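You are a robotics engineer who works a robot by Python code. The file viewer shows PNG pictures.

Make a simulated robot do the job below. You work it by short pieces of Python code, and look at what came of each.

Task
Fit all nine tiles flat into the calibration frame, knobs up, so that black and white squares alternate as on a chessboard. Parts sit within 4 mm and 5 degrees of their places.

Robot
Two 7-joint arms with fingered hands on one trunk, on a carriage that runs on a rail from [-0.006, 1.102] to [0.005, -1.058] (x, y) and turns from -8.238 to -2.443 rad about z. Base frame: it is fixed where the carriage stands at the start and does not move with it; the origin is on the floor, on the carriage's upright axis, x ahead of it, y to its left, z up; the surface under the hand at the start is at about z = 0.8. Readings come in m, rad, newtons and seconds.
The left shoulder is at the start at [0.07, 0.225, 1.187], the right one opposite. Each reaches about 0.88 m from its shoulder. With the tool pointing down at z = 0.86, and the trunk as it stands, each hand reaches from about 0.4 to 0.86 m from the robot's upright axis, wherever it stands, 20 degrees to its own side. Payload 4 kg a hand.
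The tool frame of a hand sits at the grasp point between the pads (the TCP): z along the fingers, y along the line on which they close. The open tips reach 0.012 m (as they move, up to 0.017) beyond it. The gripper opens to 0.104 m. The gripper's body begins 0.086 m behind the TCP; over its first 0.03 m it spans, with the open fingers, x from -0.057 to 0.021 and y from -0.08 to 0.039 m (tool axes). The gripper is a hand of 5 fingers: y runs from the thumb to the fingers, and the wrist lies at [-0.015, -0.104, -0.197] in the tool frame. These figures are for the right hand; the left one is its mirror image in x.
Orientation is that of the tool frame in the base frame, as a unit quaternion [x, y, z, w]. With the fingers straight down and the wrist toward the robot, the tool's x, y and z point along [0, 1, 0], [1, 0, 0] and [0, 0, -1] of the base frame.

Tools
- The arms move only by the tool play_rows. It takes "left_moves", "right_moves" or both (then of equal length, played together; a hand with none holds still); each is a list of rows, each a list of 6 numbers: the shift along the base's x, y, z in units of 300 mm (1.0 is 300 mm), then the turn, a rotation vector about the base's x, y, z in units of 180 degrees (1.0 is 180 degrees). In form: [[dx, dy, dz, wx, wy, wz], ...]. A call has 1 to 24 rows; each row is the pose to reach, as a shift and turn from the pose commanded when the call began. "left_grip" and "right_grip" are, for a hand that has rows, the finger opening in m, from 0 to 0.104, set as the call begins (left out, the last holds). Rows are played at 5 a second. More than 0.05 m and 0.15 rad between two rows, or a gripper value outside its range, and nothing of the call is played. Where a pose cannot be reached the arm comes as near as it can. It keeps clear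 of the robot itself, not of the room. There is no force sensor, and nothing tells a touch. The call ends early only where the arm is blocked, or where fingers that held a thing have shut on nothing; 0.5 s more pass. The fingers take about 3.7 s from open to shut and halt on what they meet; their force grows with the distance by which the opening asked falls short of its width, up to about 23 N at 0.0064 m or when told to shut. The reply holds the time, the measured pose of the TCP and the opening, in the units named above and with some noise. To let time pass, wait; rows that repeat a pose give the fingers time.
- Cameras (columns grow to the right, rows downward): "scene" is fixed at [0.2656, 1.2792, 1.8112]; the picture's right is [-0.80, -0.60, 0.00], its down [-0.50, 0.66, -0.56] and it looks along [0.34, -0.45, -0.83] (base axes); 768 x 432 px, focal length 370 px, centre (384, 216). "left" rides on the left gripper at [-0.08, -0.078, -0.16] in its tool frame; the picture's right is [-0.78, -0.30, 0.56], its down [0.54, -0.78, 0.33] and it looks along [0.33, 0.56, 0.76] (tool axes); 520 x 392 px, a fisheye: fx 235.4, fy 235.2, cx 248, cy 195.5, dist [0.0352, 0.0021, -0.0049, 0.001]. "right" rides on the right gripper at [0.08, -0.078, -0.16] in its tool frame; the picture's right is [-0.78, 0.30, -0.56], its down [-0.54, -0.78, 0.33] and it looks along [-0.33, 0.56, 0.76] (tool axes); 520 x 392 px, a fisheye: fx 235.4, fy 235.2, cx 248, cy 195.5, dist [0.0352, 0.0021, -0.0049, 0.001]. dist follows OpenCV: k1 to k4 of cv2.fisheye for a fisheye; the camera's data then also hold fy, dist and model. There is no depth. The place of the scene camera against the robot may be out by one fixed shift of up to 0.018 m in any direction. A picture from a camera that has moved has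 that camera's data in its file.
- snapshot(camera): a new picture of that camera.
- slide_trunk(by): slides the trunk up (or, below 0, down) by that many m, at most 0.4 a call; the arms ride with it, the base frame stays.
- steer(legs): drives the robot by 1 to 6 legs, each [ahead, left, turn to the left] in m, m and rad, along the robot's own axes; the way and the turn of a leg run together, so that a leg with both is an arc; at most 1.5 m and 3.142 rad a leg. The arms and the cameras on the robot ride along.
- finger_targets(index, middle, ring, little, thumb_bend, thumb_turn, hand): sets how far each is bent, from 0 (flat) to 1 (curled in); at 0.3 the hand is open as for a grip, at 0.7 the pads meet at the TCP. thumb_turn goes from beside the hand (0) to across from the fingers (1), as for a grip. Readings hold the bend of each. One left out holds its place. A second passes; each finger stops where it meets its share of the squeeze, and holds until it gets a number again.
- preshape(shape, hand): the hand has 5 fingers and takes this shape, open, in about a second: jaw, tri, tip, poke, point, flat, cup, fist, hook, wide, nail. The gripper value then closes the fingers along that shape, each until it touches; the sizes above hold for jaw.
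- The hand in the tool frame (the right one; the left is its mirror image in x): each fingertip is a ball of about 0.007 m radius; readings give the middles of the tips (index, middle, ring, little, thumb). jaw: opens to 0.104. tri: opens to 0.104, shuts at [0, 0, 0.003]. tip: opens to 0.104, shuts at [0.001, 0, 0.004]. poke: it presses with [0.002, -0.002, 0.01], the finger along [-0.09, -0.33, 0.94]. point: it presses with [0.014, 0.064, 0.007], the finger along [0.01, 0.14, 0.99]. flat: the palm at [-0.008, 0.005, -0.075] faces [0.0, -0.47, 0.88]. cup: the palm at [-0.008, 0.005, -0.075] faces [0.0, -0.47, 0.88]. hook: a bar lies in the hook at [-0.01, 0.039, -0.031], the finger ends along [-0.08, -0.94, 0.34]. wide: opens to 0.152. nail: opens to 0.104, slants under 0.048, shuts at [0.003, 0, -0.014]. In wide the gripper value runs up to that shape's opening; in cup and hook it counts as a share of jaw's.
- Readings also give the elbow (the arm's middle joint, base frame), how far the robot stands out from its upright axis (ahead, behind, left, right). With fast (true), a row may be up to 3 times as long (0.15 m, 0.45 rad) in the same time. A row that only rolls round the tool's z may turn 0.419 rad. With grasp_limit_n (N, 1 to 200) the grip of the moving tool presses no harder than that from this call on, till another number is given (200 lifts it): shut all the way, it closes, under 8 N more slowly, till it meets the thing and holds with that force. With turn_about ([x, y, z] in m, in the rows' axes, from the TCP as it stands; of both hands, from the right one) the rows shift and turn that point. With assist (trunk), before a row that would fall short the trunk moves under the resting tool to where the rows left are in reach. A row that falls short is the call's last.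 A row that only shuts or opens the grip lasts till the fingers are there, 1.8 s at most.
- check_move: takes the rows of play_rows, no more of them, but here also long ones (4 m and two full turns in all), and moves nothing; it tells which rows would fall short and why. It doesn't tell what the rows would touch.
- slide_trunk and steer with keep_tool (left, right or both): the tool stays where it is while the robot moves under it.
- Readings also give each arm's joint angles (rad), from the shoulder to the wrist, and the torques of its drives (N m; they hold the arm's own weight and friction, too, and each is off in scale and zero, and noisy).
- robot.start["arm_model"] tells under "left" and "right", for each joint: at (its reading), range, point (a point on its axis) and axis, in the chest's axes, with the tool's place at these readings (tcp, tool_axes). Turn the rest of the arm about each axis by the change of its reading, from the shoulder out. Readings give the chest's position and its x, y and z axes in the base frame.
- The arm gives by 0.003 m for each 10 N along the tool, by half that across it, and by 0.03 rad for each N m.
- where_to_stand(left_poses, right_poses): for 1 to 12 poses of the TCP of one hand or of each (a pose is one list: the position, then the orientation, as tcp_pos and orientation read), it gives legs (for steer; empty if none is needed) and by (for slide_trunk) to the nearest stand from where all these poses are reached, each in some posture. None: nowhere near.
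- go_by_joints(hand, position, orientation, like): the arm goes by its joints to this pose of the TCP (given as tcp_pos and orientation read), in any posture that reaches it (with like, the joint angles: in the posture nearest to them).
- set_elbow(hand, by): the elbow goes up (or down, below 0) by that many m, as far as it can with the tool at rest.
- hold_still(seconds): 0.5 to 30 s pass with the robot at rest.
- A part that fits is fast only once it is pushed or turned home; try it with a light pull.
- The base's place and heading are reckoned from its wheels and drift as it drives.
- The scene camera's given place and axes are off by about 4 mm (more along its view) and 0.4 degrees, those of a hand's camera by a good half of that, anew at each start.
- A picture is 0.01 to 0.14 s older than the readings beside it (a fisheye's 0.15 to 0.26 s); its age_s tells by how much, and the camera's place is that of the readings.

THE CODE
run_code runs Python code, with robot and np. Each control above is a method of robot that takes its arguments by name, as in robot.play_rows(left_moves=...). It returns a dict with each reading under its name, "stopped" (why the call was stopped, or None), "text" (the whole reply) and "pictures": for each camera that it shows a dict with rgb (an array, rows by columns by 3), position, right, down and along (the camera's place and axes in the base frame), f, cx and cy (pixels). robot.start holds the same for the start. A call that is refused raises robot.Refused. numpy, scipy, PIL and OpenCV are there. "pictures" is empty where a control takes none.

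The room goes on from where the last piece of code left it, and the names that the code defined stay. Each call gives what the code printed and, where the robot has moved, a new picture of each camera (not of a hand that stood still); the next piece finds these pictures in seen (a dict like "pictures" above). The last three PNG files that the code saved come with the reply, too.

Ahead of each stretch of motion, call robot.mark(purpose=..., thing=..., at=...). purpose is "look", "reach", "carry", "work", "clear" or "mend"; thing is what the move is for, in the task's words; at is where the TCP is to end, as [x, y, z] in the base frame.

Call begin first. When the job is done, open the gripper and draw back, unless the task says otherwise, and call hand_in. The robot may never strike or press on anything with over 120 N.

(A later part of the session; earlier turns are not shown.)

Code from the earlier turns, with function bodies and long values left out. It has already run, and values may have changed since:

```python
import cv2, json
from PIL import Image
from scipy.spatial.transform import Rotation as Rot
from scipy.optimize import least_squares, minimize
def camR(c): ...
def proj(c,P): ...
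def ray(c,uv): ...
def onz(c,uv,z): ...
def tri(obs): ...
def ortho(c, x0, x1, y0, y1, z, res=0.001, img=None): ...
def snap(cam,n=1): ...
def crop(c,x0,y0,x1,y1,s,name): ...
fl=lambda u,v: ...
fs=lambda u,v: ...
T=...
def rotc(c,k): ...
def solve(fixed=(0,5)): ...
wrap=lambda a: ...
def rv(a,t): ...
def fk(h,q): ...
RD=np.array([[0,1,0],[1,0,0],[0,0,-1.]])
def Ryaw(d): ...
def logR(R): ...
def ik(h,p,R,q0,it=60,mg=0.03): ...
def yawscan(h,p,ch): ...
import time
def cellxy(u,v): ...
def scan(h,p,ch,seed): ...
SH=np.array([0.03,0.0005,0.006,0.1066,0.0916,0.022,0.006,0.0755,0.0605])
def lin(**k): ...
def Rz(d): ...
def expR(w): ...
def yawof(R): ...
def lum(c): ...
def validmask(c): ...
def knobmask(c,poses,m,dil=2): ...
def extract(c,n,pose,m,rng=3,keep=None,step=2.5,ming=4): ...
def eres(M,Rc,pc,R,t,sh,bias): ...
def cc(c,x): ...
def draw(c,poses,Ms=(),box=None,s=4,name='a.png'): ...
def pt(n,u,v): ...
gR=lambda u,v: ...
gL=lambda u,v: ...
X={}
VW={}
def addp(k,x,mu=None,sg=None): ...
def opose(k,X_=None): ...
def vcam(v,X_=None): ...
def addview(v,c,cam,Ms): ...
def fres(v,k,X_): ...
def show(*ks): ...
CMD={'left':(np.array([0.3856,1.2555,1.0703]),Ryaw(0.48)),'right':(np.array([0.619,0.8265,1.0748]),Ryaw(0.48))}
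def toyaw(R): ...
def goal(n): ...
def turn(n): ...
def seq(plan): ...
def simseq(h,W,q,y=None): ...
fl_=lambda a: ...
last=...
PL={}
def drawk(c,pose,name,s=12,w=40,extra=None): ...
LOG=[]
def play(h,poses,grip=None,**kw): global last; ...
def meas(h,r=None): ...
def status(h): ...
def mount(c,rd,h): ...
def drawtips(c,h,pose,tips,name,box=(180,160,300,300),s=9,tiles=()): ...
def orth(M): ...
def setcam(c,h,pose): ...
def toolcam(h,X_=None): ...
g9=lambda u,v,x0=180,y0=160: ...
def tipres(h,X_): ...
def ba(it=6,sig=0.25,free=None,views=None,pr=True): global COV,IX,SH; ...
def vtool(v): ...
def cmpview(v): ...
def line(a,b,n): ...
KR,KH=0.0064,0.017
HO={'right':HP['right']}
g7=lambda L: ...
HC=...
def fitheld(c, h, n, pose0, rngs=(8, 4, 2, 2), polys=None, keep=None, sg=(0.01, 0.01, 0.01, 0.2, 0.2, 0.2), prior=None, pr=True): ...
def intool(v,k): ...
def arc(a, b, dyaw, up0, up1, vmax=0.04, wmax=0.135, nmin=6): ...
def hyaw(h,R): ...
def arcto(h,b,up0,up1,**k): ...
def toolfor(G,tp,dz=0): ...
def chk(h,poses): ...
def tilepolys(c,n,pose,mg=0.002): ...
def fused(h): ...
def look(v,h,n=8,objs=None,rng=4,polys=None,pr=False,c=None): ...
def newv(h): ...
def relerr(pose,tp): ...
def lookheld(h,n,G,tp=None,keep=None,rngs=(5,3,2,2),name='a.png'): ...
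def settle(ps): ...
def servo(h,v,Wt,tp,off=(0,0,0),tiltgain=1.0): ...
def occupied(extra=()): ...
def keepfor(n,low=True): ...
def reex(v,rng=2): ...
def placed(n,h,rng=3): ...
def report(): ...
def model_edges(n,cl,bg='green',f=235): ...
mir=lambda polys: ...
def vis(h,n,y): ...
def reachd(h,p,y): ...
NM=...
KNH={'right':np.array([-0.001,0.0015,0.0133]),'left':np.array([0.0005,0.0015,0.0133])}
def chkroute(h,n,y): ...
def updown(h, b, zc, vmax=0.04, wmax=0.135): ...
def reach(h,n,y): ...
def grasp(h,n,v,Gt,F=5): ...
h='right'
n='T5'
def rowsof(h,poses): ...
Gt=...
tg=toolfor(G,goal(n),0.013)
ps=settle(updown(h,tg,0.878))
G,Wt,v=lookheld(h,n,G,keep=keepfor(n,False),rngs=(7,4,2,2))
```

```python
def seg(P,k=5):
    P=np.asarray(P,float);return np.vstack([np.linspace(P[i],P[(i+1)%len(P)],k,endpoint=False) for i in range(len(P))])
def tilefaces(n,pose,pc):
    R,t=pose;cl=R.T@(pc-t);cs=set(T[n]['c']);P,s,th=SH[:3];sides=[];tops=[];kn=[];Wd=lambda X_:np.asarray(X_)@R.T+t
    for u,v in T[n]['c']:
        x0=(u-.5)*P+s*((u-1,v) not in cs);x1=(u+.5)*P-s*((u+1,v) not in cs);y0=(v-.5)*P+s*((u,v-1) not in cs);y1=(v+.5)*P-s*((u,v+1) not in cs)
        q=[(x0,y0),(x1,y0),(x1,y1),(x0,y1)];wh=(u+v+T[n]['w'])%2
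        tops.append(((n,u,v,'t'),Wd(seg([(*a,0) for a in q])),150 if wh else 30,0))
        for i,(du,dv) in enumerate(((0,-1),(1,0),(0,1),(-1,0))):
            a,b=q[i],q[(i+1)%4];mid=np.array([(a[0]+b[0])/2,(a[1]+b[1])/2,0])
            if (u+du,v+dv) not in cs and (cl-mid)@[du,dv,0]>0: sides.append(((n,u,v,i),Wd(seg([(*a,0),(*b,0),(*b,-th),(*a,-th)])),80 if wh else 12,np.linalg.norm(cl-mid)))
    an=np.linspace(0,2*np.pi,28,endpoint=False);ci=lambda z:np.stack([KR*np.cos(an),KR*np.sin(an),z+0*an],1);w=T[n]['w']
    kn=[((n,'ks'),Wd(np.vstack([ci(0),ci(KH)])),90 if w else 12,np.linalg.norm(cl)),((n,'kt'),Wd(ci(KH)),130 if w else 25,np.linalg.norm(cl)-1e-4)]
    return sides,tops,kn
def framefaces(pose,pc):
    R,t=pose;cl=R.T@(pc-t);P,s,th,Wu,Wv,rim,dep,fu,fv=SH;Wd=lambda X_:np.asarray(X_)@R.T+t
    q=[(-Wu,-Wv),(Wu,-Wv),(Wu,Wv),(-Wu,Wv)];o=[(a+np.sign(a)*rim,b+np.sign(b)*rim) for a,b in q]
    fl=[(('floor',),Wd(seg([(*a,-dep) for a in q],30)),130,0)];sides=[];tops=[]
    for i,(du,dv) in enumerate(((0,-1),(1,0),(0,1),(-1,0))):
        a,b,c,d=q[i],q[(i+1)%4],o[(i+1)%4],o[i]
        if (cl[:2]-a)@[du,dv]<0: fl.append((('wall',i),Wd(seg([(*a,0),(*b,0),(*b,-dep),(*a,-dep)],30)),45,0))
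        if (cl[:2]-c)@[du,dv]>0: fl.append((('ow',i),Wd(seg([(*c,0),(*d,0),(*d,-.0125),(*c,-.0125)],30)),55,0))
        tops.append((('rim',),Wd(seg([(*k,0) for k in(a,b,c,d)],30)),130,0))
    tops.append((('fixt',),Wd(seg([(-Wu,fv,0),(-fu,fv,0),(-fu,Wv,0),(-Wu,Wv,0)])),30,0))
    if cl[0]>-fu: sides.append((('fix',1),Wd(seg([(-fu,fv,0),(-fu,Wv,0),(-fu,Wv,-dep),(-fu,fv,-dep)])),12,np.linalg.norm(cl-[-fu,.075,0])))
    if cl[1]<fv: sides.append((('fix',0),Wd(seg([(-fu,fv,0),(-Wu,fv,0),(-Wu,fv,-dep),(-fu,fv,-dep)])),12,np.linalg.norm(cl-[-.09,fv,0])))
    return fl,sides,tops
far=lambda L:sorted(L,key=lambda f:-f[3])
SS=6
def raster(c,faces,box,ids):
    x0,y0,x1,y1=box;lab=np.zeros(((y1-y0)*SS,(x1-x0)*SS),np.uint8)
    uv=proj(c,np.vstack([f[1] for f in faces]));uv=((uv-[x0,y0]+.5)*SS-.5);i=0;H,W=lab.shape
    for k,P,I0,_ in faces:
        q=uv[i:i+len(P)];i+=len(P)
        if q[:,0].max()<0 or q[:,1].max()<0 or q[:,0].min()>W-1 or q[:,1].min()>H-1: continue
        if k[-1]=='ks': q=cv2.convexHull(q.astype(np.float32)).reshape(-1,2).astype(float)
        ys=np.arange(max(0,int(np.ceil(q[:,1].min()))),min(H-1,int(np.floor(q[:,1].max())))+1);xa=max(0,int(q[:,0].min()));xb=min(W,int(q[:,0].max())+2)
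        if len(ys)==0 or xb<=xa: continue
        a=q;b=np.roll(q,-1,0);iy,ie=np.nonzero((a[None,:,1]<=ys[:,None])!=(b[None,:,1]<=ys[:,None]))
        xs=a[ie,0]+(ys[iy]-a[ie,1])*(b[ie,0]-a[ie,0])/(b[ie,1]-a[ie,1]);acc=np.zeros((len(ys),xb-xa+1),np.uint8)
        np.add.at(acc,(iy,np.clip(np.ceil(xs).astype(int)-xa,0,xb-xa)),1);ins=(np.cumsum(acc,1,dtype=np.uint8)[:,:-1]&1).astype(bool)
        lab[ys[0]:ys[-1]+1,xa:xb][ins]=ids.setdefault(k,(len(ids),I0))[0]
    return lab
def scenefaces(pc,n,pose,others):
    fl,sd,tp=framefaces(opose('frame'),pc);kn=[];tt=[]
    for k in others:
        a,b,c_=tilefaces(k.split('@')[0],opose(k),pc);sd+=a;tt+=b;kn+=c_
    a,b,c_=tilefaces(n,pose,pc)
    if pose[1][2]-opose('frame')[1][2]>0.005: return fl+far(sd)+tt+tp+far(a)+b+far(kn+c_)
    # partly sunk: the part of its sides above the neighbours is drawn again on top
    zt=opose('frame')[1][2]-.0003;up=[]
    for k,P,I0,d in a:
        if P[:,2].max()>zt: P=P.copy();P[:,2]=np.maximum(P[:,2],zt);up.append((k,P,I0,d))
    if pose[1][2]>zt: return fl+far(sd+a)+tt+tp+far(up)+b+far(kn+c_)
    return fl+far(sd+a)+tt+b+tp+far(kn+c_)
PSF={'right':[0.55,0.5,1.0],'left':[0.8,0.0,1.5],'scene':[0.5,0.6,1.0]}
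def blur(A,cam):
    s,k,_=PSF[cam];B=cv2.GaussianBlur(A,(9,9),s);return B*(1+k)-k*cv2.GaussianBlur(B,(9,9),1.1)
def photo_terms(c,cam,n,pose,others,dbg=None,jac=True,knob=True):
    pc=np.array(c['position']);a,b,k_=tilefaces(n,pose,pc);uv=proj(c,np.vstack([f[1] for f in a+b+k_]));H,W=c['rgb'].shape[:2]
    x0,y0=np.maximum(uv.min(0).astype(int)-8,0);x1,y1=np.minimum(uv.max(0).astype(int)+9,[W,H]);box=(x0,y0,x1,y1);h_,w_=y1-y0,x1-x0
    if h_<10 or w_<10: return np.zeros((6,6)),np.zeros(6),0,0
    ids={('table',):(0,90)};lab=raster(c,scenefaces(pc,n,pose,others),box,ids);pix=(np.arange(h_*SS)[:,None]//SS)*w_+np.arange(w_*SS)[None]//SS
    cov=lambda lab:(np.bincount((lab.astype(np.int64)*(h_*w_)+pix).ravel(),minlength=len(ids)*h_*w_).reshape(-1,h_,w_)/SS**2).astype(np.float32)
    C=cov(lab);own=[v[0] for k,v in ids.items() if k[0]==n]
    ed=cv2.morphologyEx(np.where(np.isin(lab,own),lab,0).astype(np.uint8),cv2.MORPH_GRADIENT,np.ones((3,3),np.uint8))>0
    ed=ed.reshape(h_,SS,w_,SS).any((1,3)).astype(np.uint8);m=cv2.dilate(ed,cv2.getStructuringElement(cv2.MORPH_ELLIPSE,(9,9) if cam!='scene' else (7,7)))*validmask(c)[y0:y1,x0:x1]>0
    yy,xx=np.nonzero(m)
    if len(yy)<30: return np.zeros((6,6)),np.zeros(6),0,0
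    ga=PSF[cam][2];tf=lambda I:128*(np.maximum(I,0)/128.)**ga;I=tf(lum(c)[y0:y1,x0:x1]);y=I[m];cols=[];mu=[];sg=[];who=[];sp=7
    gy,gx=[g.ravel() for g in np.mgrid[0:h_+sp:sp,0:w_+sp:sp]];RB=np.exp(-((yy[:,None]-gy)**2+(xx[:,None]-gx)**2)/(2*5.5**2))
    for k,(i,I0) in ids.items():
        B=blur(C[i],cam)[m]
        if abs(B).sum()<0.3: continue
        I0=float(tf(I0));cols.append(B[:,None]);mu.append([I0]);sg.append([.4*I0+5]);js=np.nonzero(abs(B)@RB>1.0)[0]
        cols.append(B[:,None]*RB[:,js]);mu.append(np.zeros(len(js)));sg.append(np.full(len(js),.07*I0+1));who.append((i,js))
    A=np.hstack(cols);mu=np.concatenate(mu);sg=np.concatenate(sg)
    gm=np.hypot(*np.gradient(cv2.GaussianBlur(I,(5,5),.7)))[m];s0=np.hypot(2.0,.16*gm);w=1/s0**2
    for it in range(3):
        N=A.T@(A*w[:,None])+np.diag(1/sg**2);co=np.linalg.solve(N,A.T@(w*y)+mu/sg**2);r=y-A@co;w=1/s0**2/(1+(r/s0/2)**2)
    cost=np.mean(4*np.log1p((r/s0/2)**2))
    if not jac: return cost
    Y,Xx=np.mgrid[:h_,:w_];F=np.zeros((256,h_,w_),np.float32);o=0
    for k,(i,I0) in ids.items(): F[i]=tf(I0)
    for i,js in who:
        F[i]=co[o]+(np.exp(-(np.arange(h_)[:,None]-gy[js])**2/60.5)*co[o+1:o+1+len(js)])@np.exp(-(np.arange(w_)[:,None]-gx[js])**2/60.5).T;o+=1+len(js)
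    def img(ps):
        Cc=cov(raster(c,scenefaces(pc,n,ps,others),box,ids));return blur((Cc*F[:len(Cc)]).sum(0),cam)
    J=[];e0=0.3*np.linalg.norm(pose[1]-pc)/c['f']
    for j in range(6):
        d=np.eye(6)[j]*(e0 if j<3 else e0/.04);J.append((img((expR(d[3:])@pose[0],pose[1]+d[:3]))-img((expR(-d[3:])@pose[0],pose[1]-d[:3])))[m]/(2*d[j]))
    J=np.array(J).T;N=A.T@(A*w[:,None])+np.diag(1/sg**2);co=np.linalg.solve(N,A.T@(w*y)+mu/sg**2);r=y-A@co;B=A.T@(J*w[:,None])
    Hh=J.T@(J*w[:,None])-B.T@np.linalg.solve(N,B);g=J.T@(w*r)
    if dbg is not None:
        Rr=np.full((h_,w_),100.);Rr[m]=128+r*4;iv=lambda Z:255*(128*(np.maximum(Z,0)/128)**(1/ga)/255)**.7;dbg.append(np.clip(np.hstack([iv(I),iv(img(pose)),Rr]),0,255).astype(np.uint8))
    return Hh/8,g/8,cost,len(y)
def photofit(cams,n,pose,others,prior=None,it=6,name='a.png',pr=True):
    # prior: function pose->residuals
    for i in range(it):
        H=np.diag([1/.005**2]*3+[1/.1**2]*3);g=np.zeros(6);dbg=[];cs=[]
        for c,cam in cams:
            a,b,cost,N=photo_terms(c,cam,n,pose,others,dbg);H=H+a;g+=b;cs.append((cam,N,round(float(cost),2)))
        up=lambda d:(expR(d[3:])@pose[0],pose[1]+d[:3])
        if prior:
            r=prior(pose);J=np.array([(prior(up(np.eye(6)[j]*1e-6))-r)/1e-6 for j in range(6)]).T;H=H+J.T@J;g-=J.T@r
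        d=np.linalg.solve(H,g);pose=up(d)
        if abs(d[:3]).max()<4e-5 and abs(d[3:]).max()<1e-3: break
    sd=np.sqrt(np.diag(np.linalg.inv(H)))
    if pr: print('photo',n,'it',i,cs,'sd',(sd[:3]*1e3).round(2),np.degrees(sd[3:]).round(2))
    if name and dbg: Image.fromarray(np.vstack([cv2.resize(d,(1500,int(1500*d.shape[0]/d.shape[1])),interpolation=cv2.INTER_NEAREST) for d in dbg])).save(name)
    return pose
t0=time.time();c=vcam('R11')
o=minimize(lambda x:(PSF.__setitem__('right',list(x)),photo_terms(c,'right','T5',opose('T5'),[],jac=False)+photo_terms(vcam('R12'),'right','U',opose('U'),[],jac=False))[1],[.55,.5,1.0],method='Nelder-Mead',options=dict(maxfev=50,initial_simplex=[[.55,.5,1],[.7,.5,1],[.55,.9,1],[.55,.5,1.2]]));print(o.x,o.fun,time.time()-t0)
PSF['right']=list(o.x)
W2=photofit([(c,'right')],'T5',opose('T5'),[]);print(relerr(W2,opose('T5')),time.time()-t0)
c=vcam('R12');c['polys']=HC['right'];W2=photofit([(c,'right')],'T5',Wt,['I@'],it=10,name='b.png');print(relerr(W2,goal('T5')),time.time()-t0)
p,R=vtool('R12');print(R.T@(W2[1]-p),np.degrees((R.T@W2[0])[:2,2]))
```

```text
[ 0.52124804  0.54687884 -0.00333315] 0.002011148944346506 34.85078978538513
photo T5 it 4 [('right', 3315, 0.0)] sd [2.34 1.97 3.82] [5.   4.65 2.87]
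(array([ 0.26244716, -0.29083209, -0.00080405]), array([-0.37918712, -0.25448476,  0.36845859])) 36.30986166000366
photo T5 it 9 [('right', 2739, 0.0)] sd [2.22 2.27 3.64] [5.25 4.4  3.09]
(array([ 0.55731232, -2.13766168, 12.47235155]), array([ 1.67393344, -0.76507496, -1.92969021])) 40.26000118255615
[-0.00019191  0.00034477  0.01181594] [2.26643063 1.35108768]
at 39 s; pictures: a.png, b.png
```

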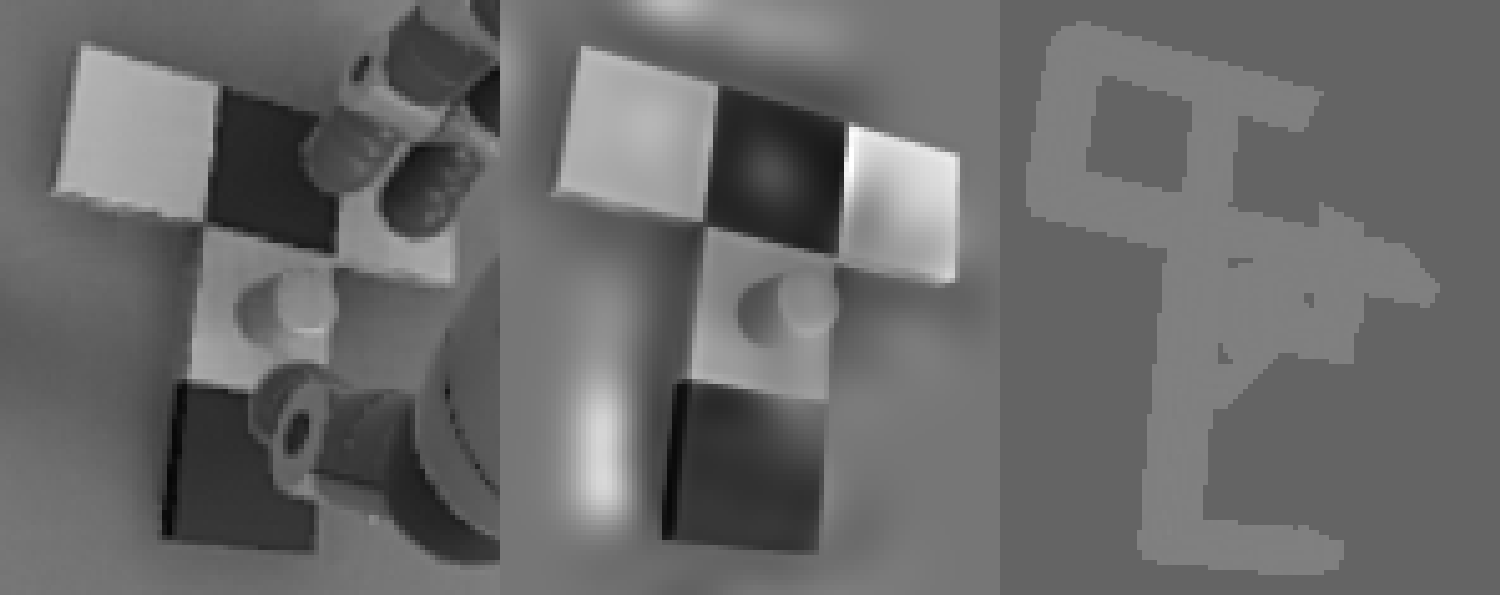

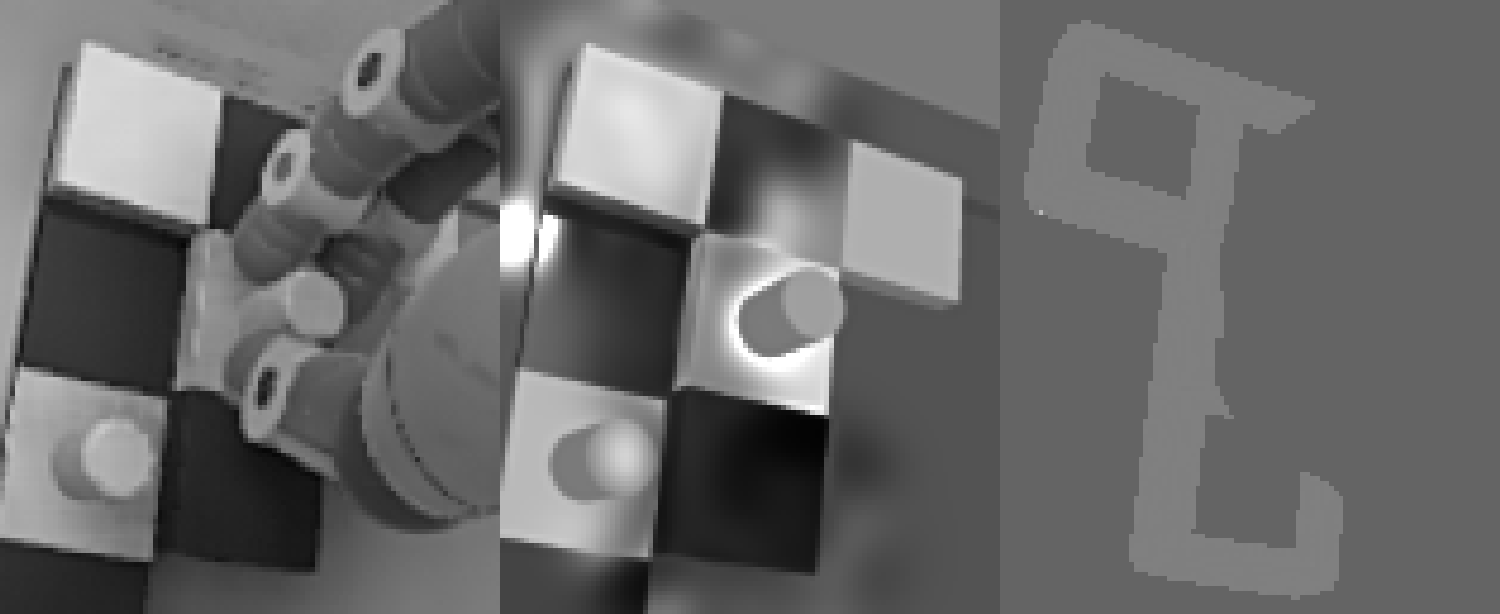

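```python
def tune(cam,items,ga):
    def f(x):
        PSF[cam]=[abs(x[0]),x[1],ga];return sum(photo_terms(vcam(v),cam,k,opose(k),[],jac=False) for v,k in items)
    o=minimize(f,[.55,.5],method='Nelder-Mead',options=dict(maxfev=24,initial_simplex=[[.55,.5],[.75,.5],[.55,.1]]));f(o.x);print(cam,PSF[cam],o.fun/len(items))
show('bright','bleft','bscene','sh')
tune('right',[('R11','T5'),('R12','U')],1.15);tune('scene',[('S0','Fb'),('S0','Fw'),('S0','Y')],1.3)
for v_,k in(('R11','T5'),('R12','U')): print(relerr(photofit([(vcam(v_),'right')],k,opose(k),[]),opose(k)))
def handpolys(c,h,pose,tips):
    sx=1 if h=='right' else -1;p,R=pose;m=lambda a:np.array(a)*[sx,1,1];tp=np.array(tips)
    caps=[(tp[0],m([.012,.033,-.045]),.011),(tp[1],m([-.008,.036,-.045]),.011),(m([.012,.033,-.045]),m([.012,.02,-.085]),.013),(m([-.008,.036,-.045]),m([-.008,.02,-.085]),.013),(tp[4],m([0,-.03,-.025]),.012),(m([0,-.03,-.03]),m([0,-.04,-.09]),.017),
     (m([-.028,.025,-.05]),m([-.028,-.005,-.05]),.016),(m([-.043,.02,-.058]),m([-.04,-.005,-.055]),.016),(m([0,.015,-.088]),m([0,-.05,-.14]),.028),(m([-.035,.015,-.088]),m([-.03,-.05,-.14]),.028),(m([-.015,-.05,-.135]),m([-.015,-.104,-.197]),.045),(m([.08,-.078,-.16]),m([.085,-.085,-.172]),.026),(m([.08,-.08,-.165]),m([0,-.07,-.155]),.014)]
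    D=np.random.RandomState(0).randn(150,3);D/=np.linalg.norm(D,axis=1,keepdims=True);out=[]
    caps=[(p+R@a,p+R@b,r) for a,b,r in caps]+[(p+R@m([-.015,-.104,-.197]),np.array(last[h+'_elbow']),.05)]
    for a,b,r in caps: out.append(cv2.convexHull(np.round(proj(c,np.vstack([a+r*D,b+r*D]))).astype(np.int32)).reshape(-1,2))
    return out
def scenecam(h,pose):
    s=snap('scene',12);c=cc(s,X['hescene']);c['polys']=handpolys(c,h,pose,last[h+'_fingertips']);return c
def gprior(tool,G0,sz=.0007,sxy=.0006):
    p,R=tool;k0=G0[1]+G0[0][:,2]*.0095
    def f(W):
        k=R.T@(W[1]+W[0][:,2]*.0095-p);return np.r_[(k-k0)/[sxy,sxy,sz],logR(R.T@W[0]@G0[0].T)/.06]
    return f
G00=(G[0],np.array([-.00103,.0015,.0127]));G00=(expR(np.cross(G[0][:,2],[0,0,-1]))@G[0],G00[1])
tool=vtool('R12');sc=scenecam(h,tool)
for cams,pri in(([(c,'right')],None),([(c,'right'),(sc,'scene')],None),([(c,'right'),(sc,'scene')],gprior(tool,G00))):
    W3=photofit(cams,'T5',W2,['I@'],prior=pri,it=10,name='b.png');e=relerr(W3,goal('T5'));print(e[0].round(2),e[1].round(2),(R.T@(W3[1]-p)*1e3).round(2),np.degrees((R.T@W3[0])[:2,2]).round(2))
```

```text
bright [62.27] +- [7.06]
bleft [152.97] +- [19.53]
bscene [113.2] +- [18.88]
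sh [ 30.     0.48   6.76 105.06  90.29  21.08   7.27  75.15  60.26] +- [0.   0.02 0.05 0.07 0.06 0.02 0.04 0.07 0.06]
right [np.float64(0.5120460510253907), np.float64(0.5148300170898437), 1.15] 0.7712552947524962
scene [np.float64(0.15624999999999983), np.float64(0.475), 1.3] 1.1177400389573762
photo T5 it 5 [('right', 3326, 0.82)] sd [0.06 0.05 0.14] [0.16 0.15 0.08]
(array([ 0.1612718 , -0.13027261, -0.50938208]), array([ 0.28643693, -0.54416072,  0.26601785]))
photo U it 3 [('right', 5181, 0.62)] sd [0.05 0.04 0.1 ] [0.11 0.07 0.04]
(array([-0.1629948 , -0.2683359 , -0.53500828]), array([ 0.42220249,  0.31889422, -0.10794641]))
photo T5 it 6 [('right', 2734, 1.21)] sd [0.08 0.08 0.17] [0.25 0.15 0.11]
[ 0.1  -1.89 12.13] [ 0.85 -0.51 -1.19] [-0.3   0.84 12.17] [1.41 1.31]
photo T5 it 4 [('right', 2736, 1.21), ('scene', 417, 2.64)] sd [0.06 0.06 0.12] [0.21 0.14 0.09]
[ 0.25 -2.02 12.4 ] [ 0.81 -0.58 -1.24] [-0.22  0.67 11.9 ] [1.38 1.39]
photo T5 it 6 [('right', 2736, 1.21), ('scene', 417, 2.66)] sd [0.06 0.06 0.12] [0.21 0.14 0.09]
[ 0.19 -1.96 12.26] [ 0.72 -0.49 -1.17] [-0.27  0.74 12.04] [1.27 1.33]
at 39 s; pictures: a.png, b.png
```

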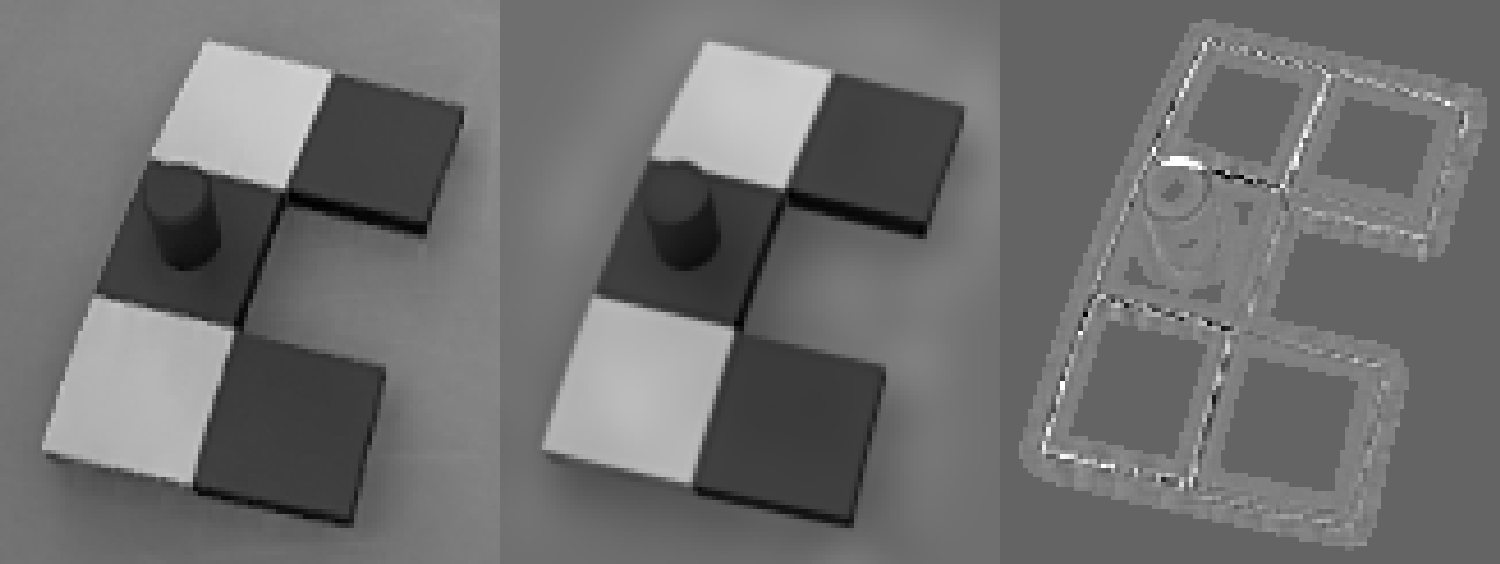

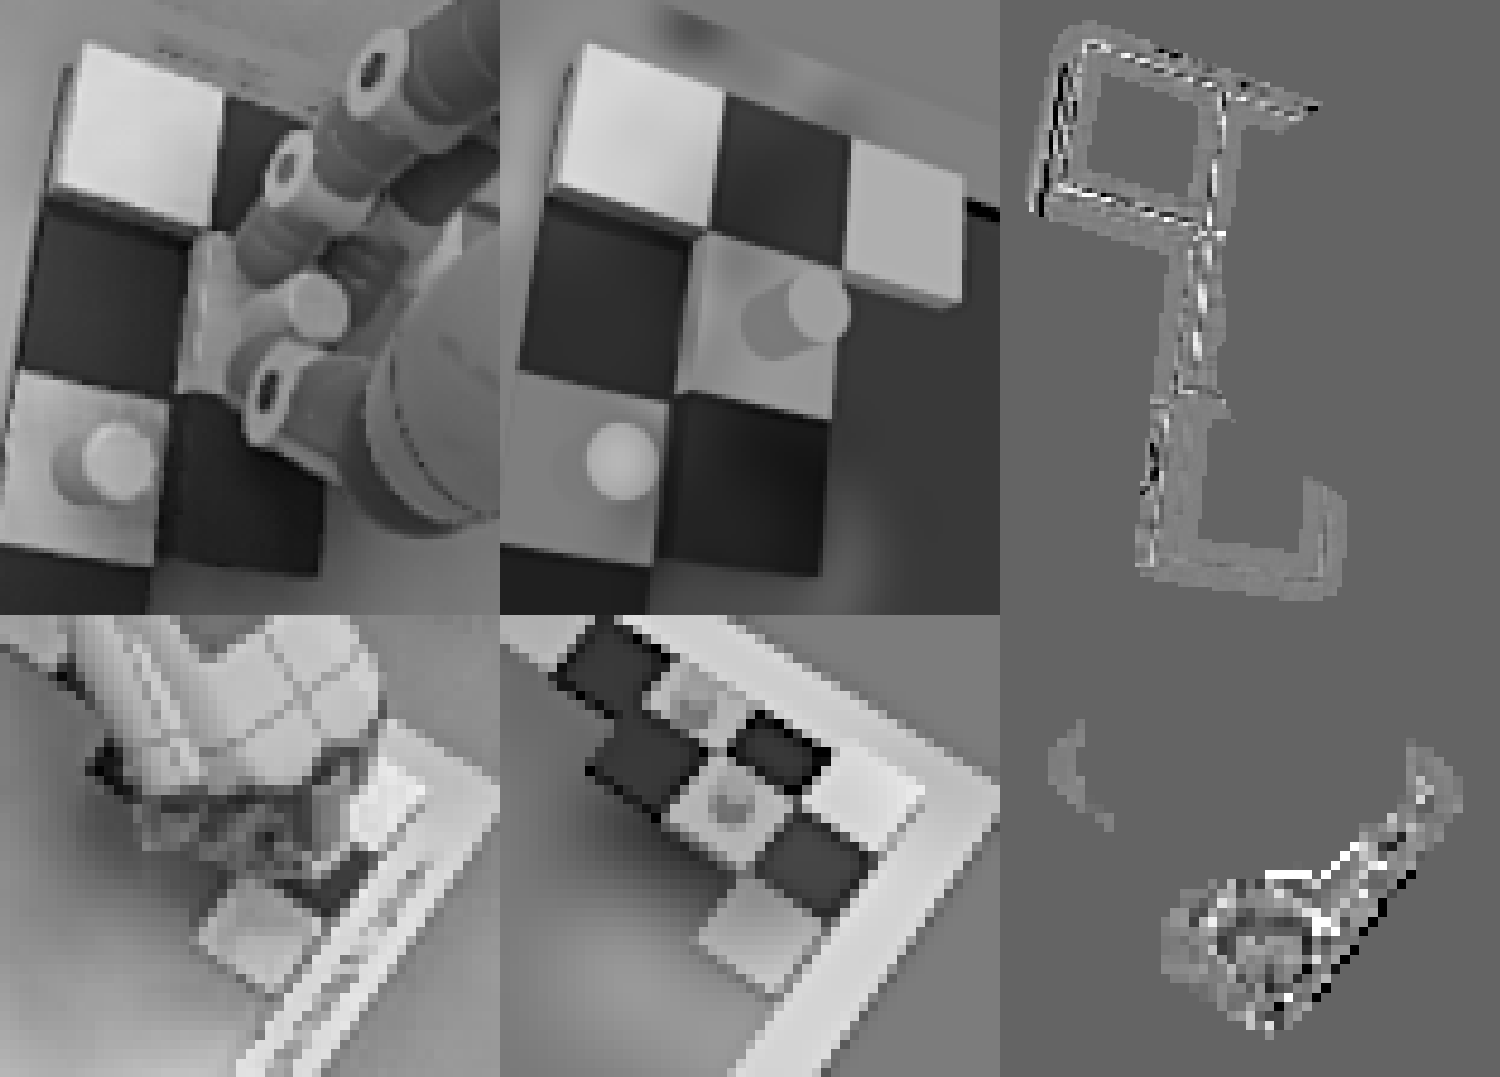

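```python
KH=0.0165
def lookheld(h,n,G,G0=None,name='a.png',usescene=True,coarse=False,sz=.0007,sxy=.0006):
    c=snap(h,10);v=newv(h)
    if coarse: G,ct,M=fitheld(c,h,n,G,rngs=(6,3),keep=keepfor(n,False),sg=(.001,.001,.001,.04,.04,.1))
    cv=look(v,h,c=c,polys=HC[h]+tilepolys(toolcam(h),n,G,0.004));p,R=tool=vtool(v);cv['polys']=HC[h]
    cams=[(cv,h)]+([(scenecam(h,tool),'scene')] if usescene else [])
    W=photofit(cams,n,(R@G[0],p+R@G[1]),list(PL.values()),prior=gprior(tool,G0 or G,sz,sxy),it=14,name=name);G=(R.T@W[0],R.T@(W[1]-p));e=relerr(W,goal(n))
    print(' in tool',(G[1]*1e3).round(2),np.degrees(G[0][:2,2]).round(2),round(yawof(RD@G[0]),2))
    print(v,'tile-goal mm',e[0].round(2),'deg',e[1].round(2),'| seen-cmd',((p-CMD[h][0])*1e3).round(1),np.degrees(logR(R@CMD[h][1].T)).round(2))
    return G,W,v
Wt=W3;v='R12';p,R=vtool(v);G=(R.T@Wt[0],R.T@(Wt[1]-p));g=goal(n);print(yawof(RD@G[0]))
a=servo(h,v,Wt,g,(.0003,.001,.0095));b=servo(h,v,Wt,g,(.0003,.001,.004))
play(h,settle(line(CMD[h],a,2)+line(a,b,2)));status(h)
G,Wt,v=lookheld(h,n,G);report()
```

```text
-74.82183655726949
t 40.6 tcp [0.4415 0.7862 0.8303] err mm [-1.4  0.1  0.7] deg [0.16 0.12 0.04] w 0.0087 tips [[0.0079, 0.0089, 0.0027], [-0.008, 0.0098, 0.0031], [0.0008, -0.0107, 0.0019]] 
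 q [1.11, 0.216, -1.349, 1.279, 1.751, -1.738, -1.801] tq [19.12, -1.41, 8.23, 4.85, 0.57, -0.2, 0.09] elb [0.3709, 0.5086, 1.0428] chest z 1.188
photo T5 it 1 [('right', 2725, 1.08), ('scene', 417, 3.32)] sd [0.06 0.05 0.11] [0.18 0.13 0.08]
 in tool [-0.2   0.7  11.92] [1.32 1.23] -74.73
R13 tile-goal mm [0.19 1.33 3.8 ] deg [0.3  0.1  0.14] | seen-cmd [-0.9 -0.  -0.1] [0.28 0.17 0.1 ]
  placed I [0.37 0.08] -0.17
at 41 s; pictures: scene, right, a.png
```

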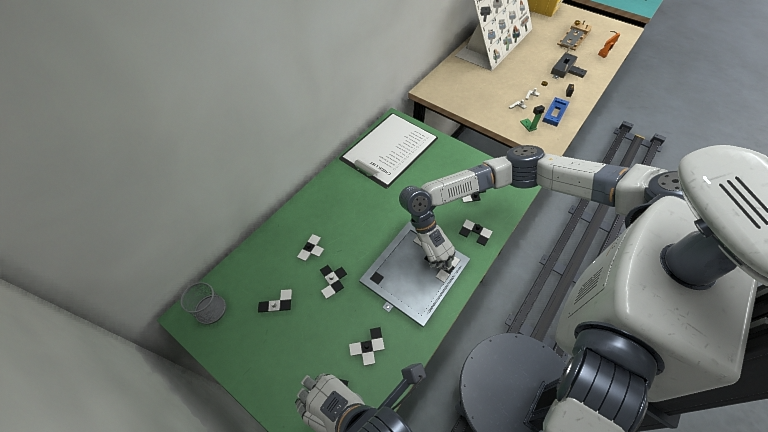

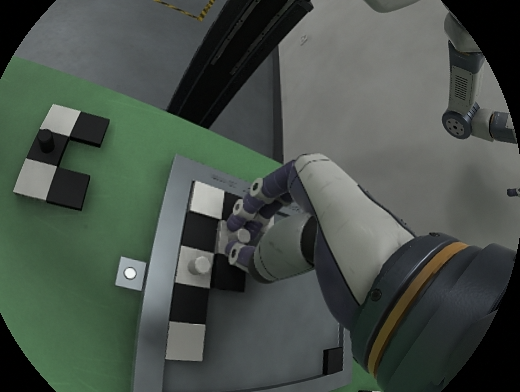

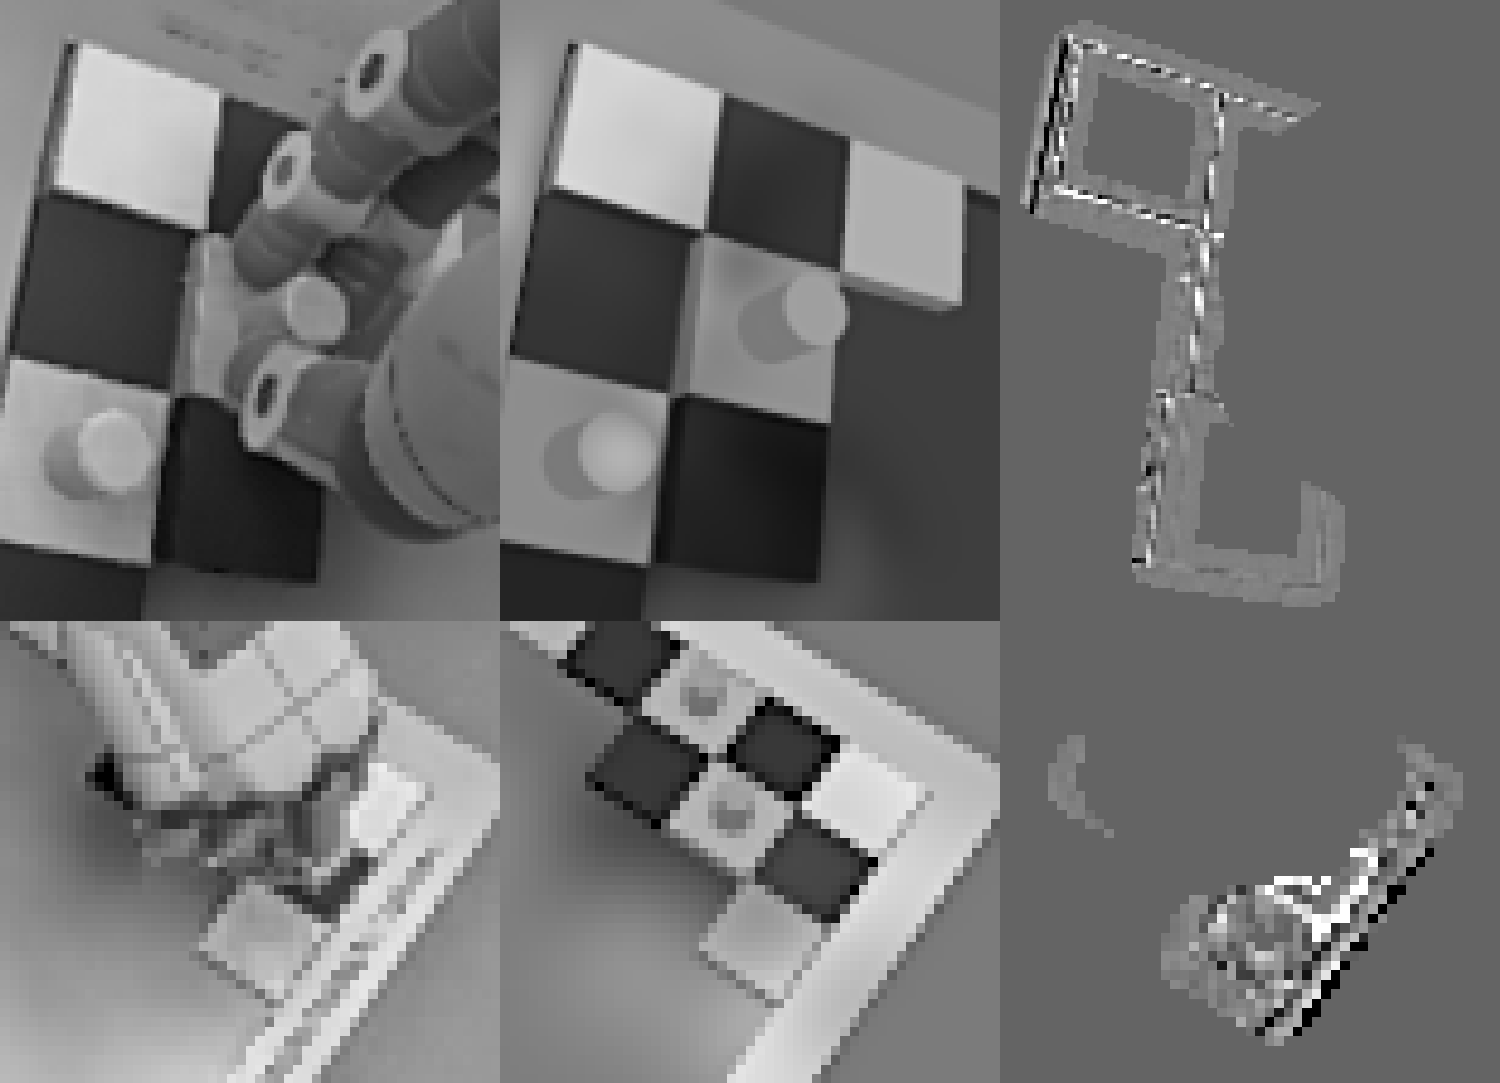

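```python
def placed(n,h,rng=3,name='a.png'):
    k=n+'@';g=goal(n);others=[x for x in PL.values() if x!=k];v=newv(h);c0=snap(h,10)
    cv=look(v,h,c=c0,polys=HO[h]+tilepolys(setcam(c0,h,fused(h)),n,g,0.003));cv['polys']=HO[h]
    W=photofit([(cv,h),(scenecam(h,vtool(v)),'scene')],n,(g[0],g[1]+[0,0,.0002]),others,it=12,name=name);e=relerr(W,goal(n));print('free fit',e[0].round(2),e[1].round(2))
    addp(k,[*W[1][:2],np.radians(yawof(W[0]))],sg=[.001,.001,.02]);PL[n]=k
    VW[v]['objs'].append(k);VW[v]['c']['polys']=HO[h];reex(v);ba(2,pr=False);report();return v
def seat(h,n,v,Wt,off,rows=3):
    e=servo(h,v,Wt,goal(n),off,tiltgain=0.5);play(h,line(CMD[h],e,rows))
    robot.mark(purpose='clear',thing=NM[n],at=fl_(e[0]));play(h,[e],grip=0.03);status(h)
seat(h,n,v,Wt,(-.0003,-.0004,0));v=placed(n,h)
```

```text
t 43.1 tcp [0.4418 0.7837 0.8274] err mm [-0.6 -0.7  1.6] deg [ 0.02 -0.2   0.1 ] w 0.0283 tips [[0.0085, 0.0219, 0.0046], [-0.0086, 0.0225, 0.0027], [0.0003, -0.0216, 0.0031]] 
 q [1.107, 0.216, -1.354, 1.279, 1.74, -1.735, -1.799] tq [19.07, -0.93, 7.45, 4.93, 0.5, -0.06, 0.08] elb [0.3736, 0.51, 1.0393] chest z 1.188
photo T5 it 3 [('right', 2963, 1.17), ('scene', 388, 4.24)] sd [0.06 0.06 0.11] [0.16 0.14 0.1 ]
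free fit [ 0.35 -0.09  0.58] [0.54 0.37 0.56]
  placed I [0.35 0.19] -0.22
  placed T5 [0.15 0.24] 0.82
at 43 s; pictures: scene, right, a.png
```

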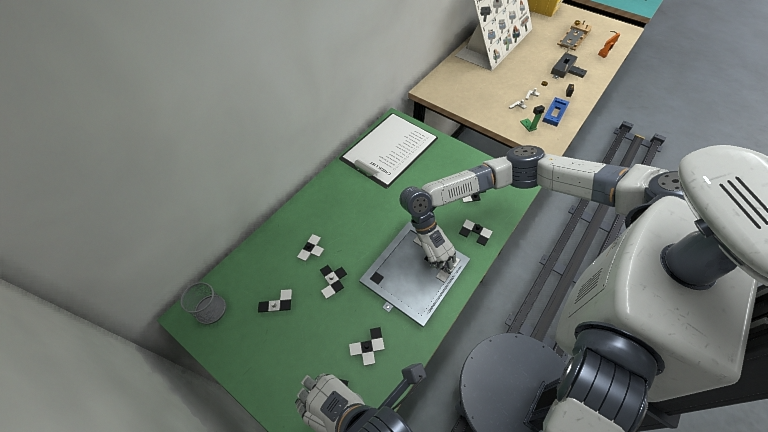

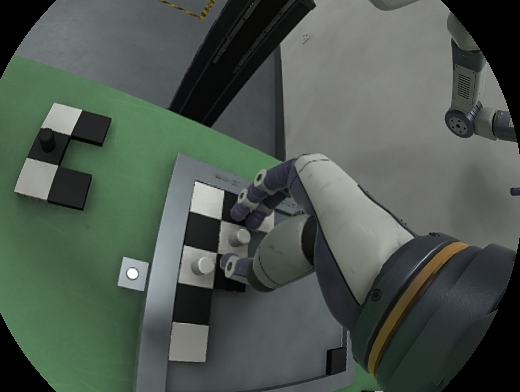

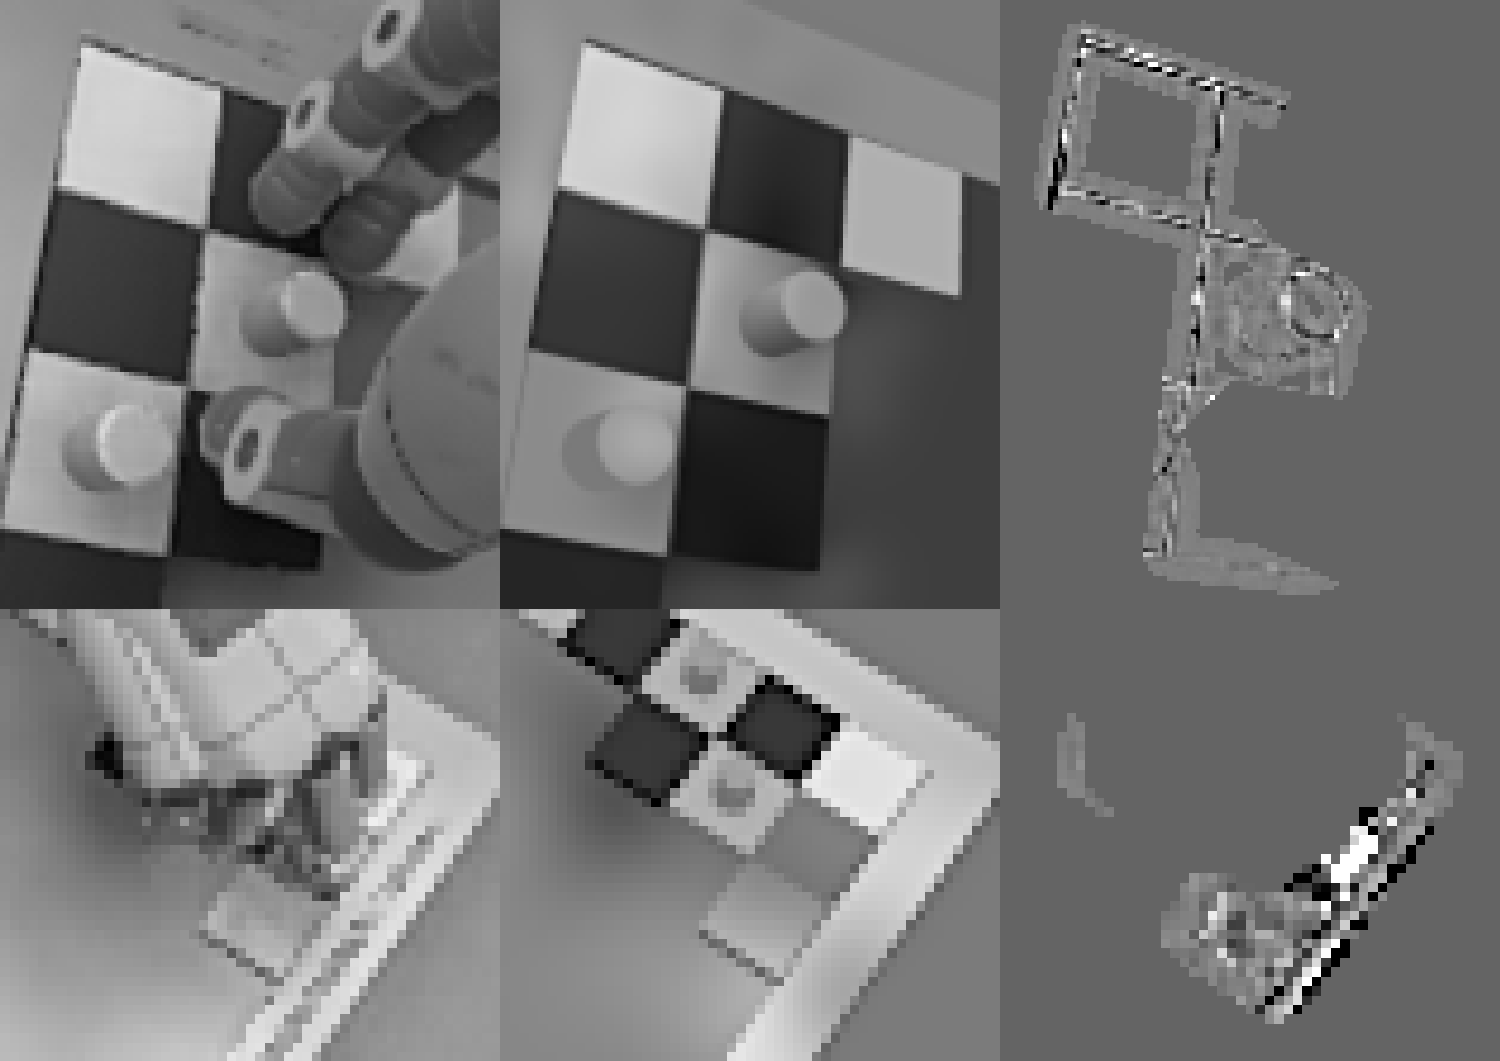

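```python
def play(h,poses,grip=None,**kw):
    global last
    cuts=[0,len(poses)] if len(poses)<=24 else [0,min(24,len(poses)-8),len(poses)]
    for i,j in zip(cuts,cuts[1:]):
        ch=poses[i:j];a={h+'_moves':[fl_(r) for r in rowsof(h,ch)]}
        if grip is not None and i==0: a[h+'_grip']=float(grip)
        r=robot.play_rows(**a,**kw);last=r;CMD[h]=(ch[-1][0].copy(),ch[-1][1].copy());LOG.append((h,CMD[h],{k:v for k,v in r.items() if k!='pictures'}))
        if r['stopped']: print('STOPPED',r['text']);CMD[h]=meas(h);raise RuntimeError('stopped')
    return r
n='U'
if chkroute(h,n,115):
    v,Gt=reach(h,n,115);report()
```

```text
11 rows: every row is in reach
t 48.0 tcp [0.4087 0.6055 0.8439] err mm [ 0.1 -2.1  0.5] deg [ 0.2  -0.11 -0.08] w 0.0322 tips [[0.0085, 0.0219, 0.0046], [-0.0086, 0.0225, 0.0027], [0.0001, -0.0228, 0.0028]] 
 q [0.62, 1.145, -1.087, 2.327, 0.634, -0.993, 0.702] tq [10.0, 5.16, 7.56, 5.6, -0.36, 0.6, -0.01] elb [0.1696, 0.2628, 1.0689] chest z 1.1893
R15 knob in tool [-0.14  1.53 36.05]
R15 seen-read mm [0.3 1.2 0.1] mrad [-0.4 -0.5  0.5] | fk-read [-1.2  0.5  0.3] [-3.1 -0.3  0.5]
  placed I [0.38 0.25] -0.21
  placed T5 [0.33 0.33] 0.84
at 48 s; pictures: scene, right
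```

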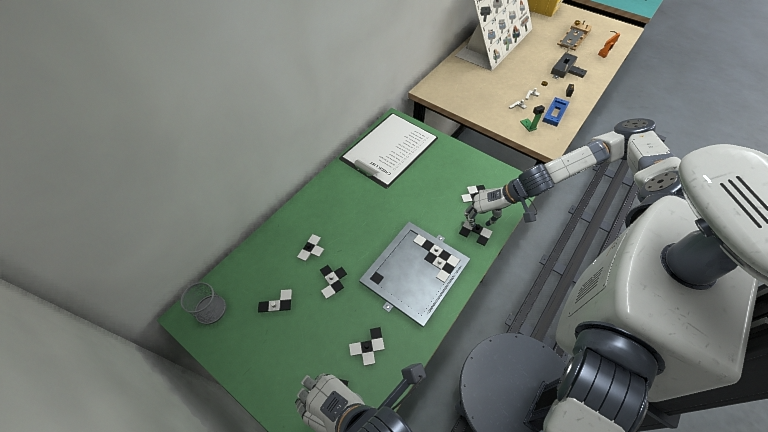

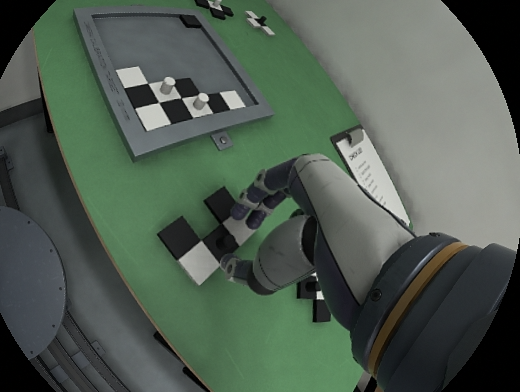

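```python
KNH['right']=np.array([-0.0006,0.0012,0.0135])
def carry(h,n,G,off=(0,0),zc=0.876):
    assert 0.006<last[h+'_width']<0.013
    tg=toolfor(G,goal(n),0.013);tg=(tg[0]+[*off,0],tg[1]);ps=settle(updown(h,tg,zc));assert chk(h,ps)
    robot.mark(purpose='carry',thing=NM[n],at=fl_(toolfor(G,goal(n))[0]));play(h,ps);status(h)
    return lookheld(h,n,G,G0=G,coarse=True,name='b.png')
G=G0=grasp(h,n,v,Gt)
G,Wt,v=carry(h,n,G,(-.001,-.001));report()
```

```text
t 50.6 tcp [0.4082 0.6071 0.8222] err mm [-0.5 -1.1  1.4] deg [-0.07 -0.36 -0.08] w 0.008 tips [[0.0084, 0.0093, 0.0042], [-0.0089, 0.01, 0.0036], [-0.0004, -0.012, 0.0025]] 
 q [0.579, 1.124, -1.105, 2.288, 0.576, -0.955, 0.705] tq [9.28, 5.78, 7.46, 6.08, -0.37, 0.78, 0.08] elb [0.1657, 0.2639, 1.0589] chest z 1.1893
held U N 141 res 0.10 out 1 t [-0.81  0.43 13.39] normal deg [-0.57  0.32] yaw -115.26 sd [0.13 0.22 0.34] [0.27 0.71 0.14]
turned in closing -0.6
19 rows: every row is in reach
t 54.8 tcp [0.5583 0.8725 0.8422] err mm [-0.4 -1.   2. ] deg [-0.01  0.14 -0.14] w 0.0066 tips [[0.0089, 0.0077, 0.0039], [-0.0094, 0.0096, 0.0035], [0.0001, -0.0125, 0.002]] 
 q [1.14, 0.052, -1.208, 0.918, 1.649, -1.34, -1.297] tq [21.91, -2.34, 7.56, 5.06, 0.68, 0.19, 0.04] elb [0.3809, 0.5659, 1.0491] chest z 1.1876
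held U N 139 res 0.10 out 1 t [-0.51  0.1  13.81] normal deg [-0.42  2.66] yaw -116.19 sd [0.12 0.21 0.33] [0.26 0.63 0.14]
photo U it 3 [('right', 3269, 0.56), ('scene', 627, 2.43)] sd [0.03 0.05 0.11] [0.11 0.18 0.05]
 in tool [-0.67  0.23 14.06] [-0.05  2.66] -116.37
R16 tile-goal mm [-2.06 -0.61 12.31] deg [-1.93 -1.23 -1.24] | seen-cmd [-0.8  0.5 -0.1] [-0.05  0.27 -0.16]
  placed I [0.35 0.27] -0.33
  placed T5 [0.28 0.33] 0.77
at 55 s; pictures: scene, right, a.png, b.png
```

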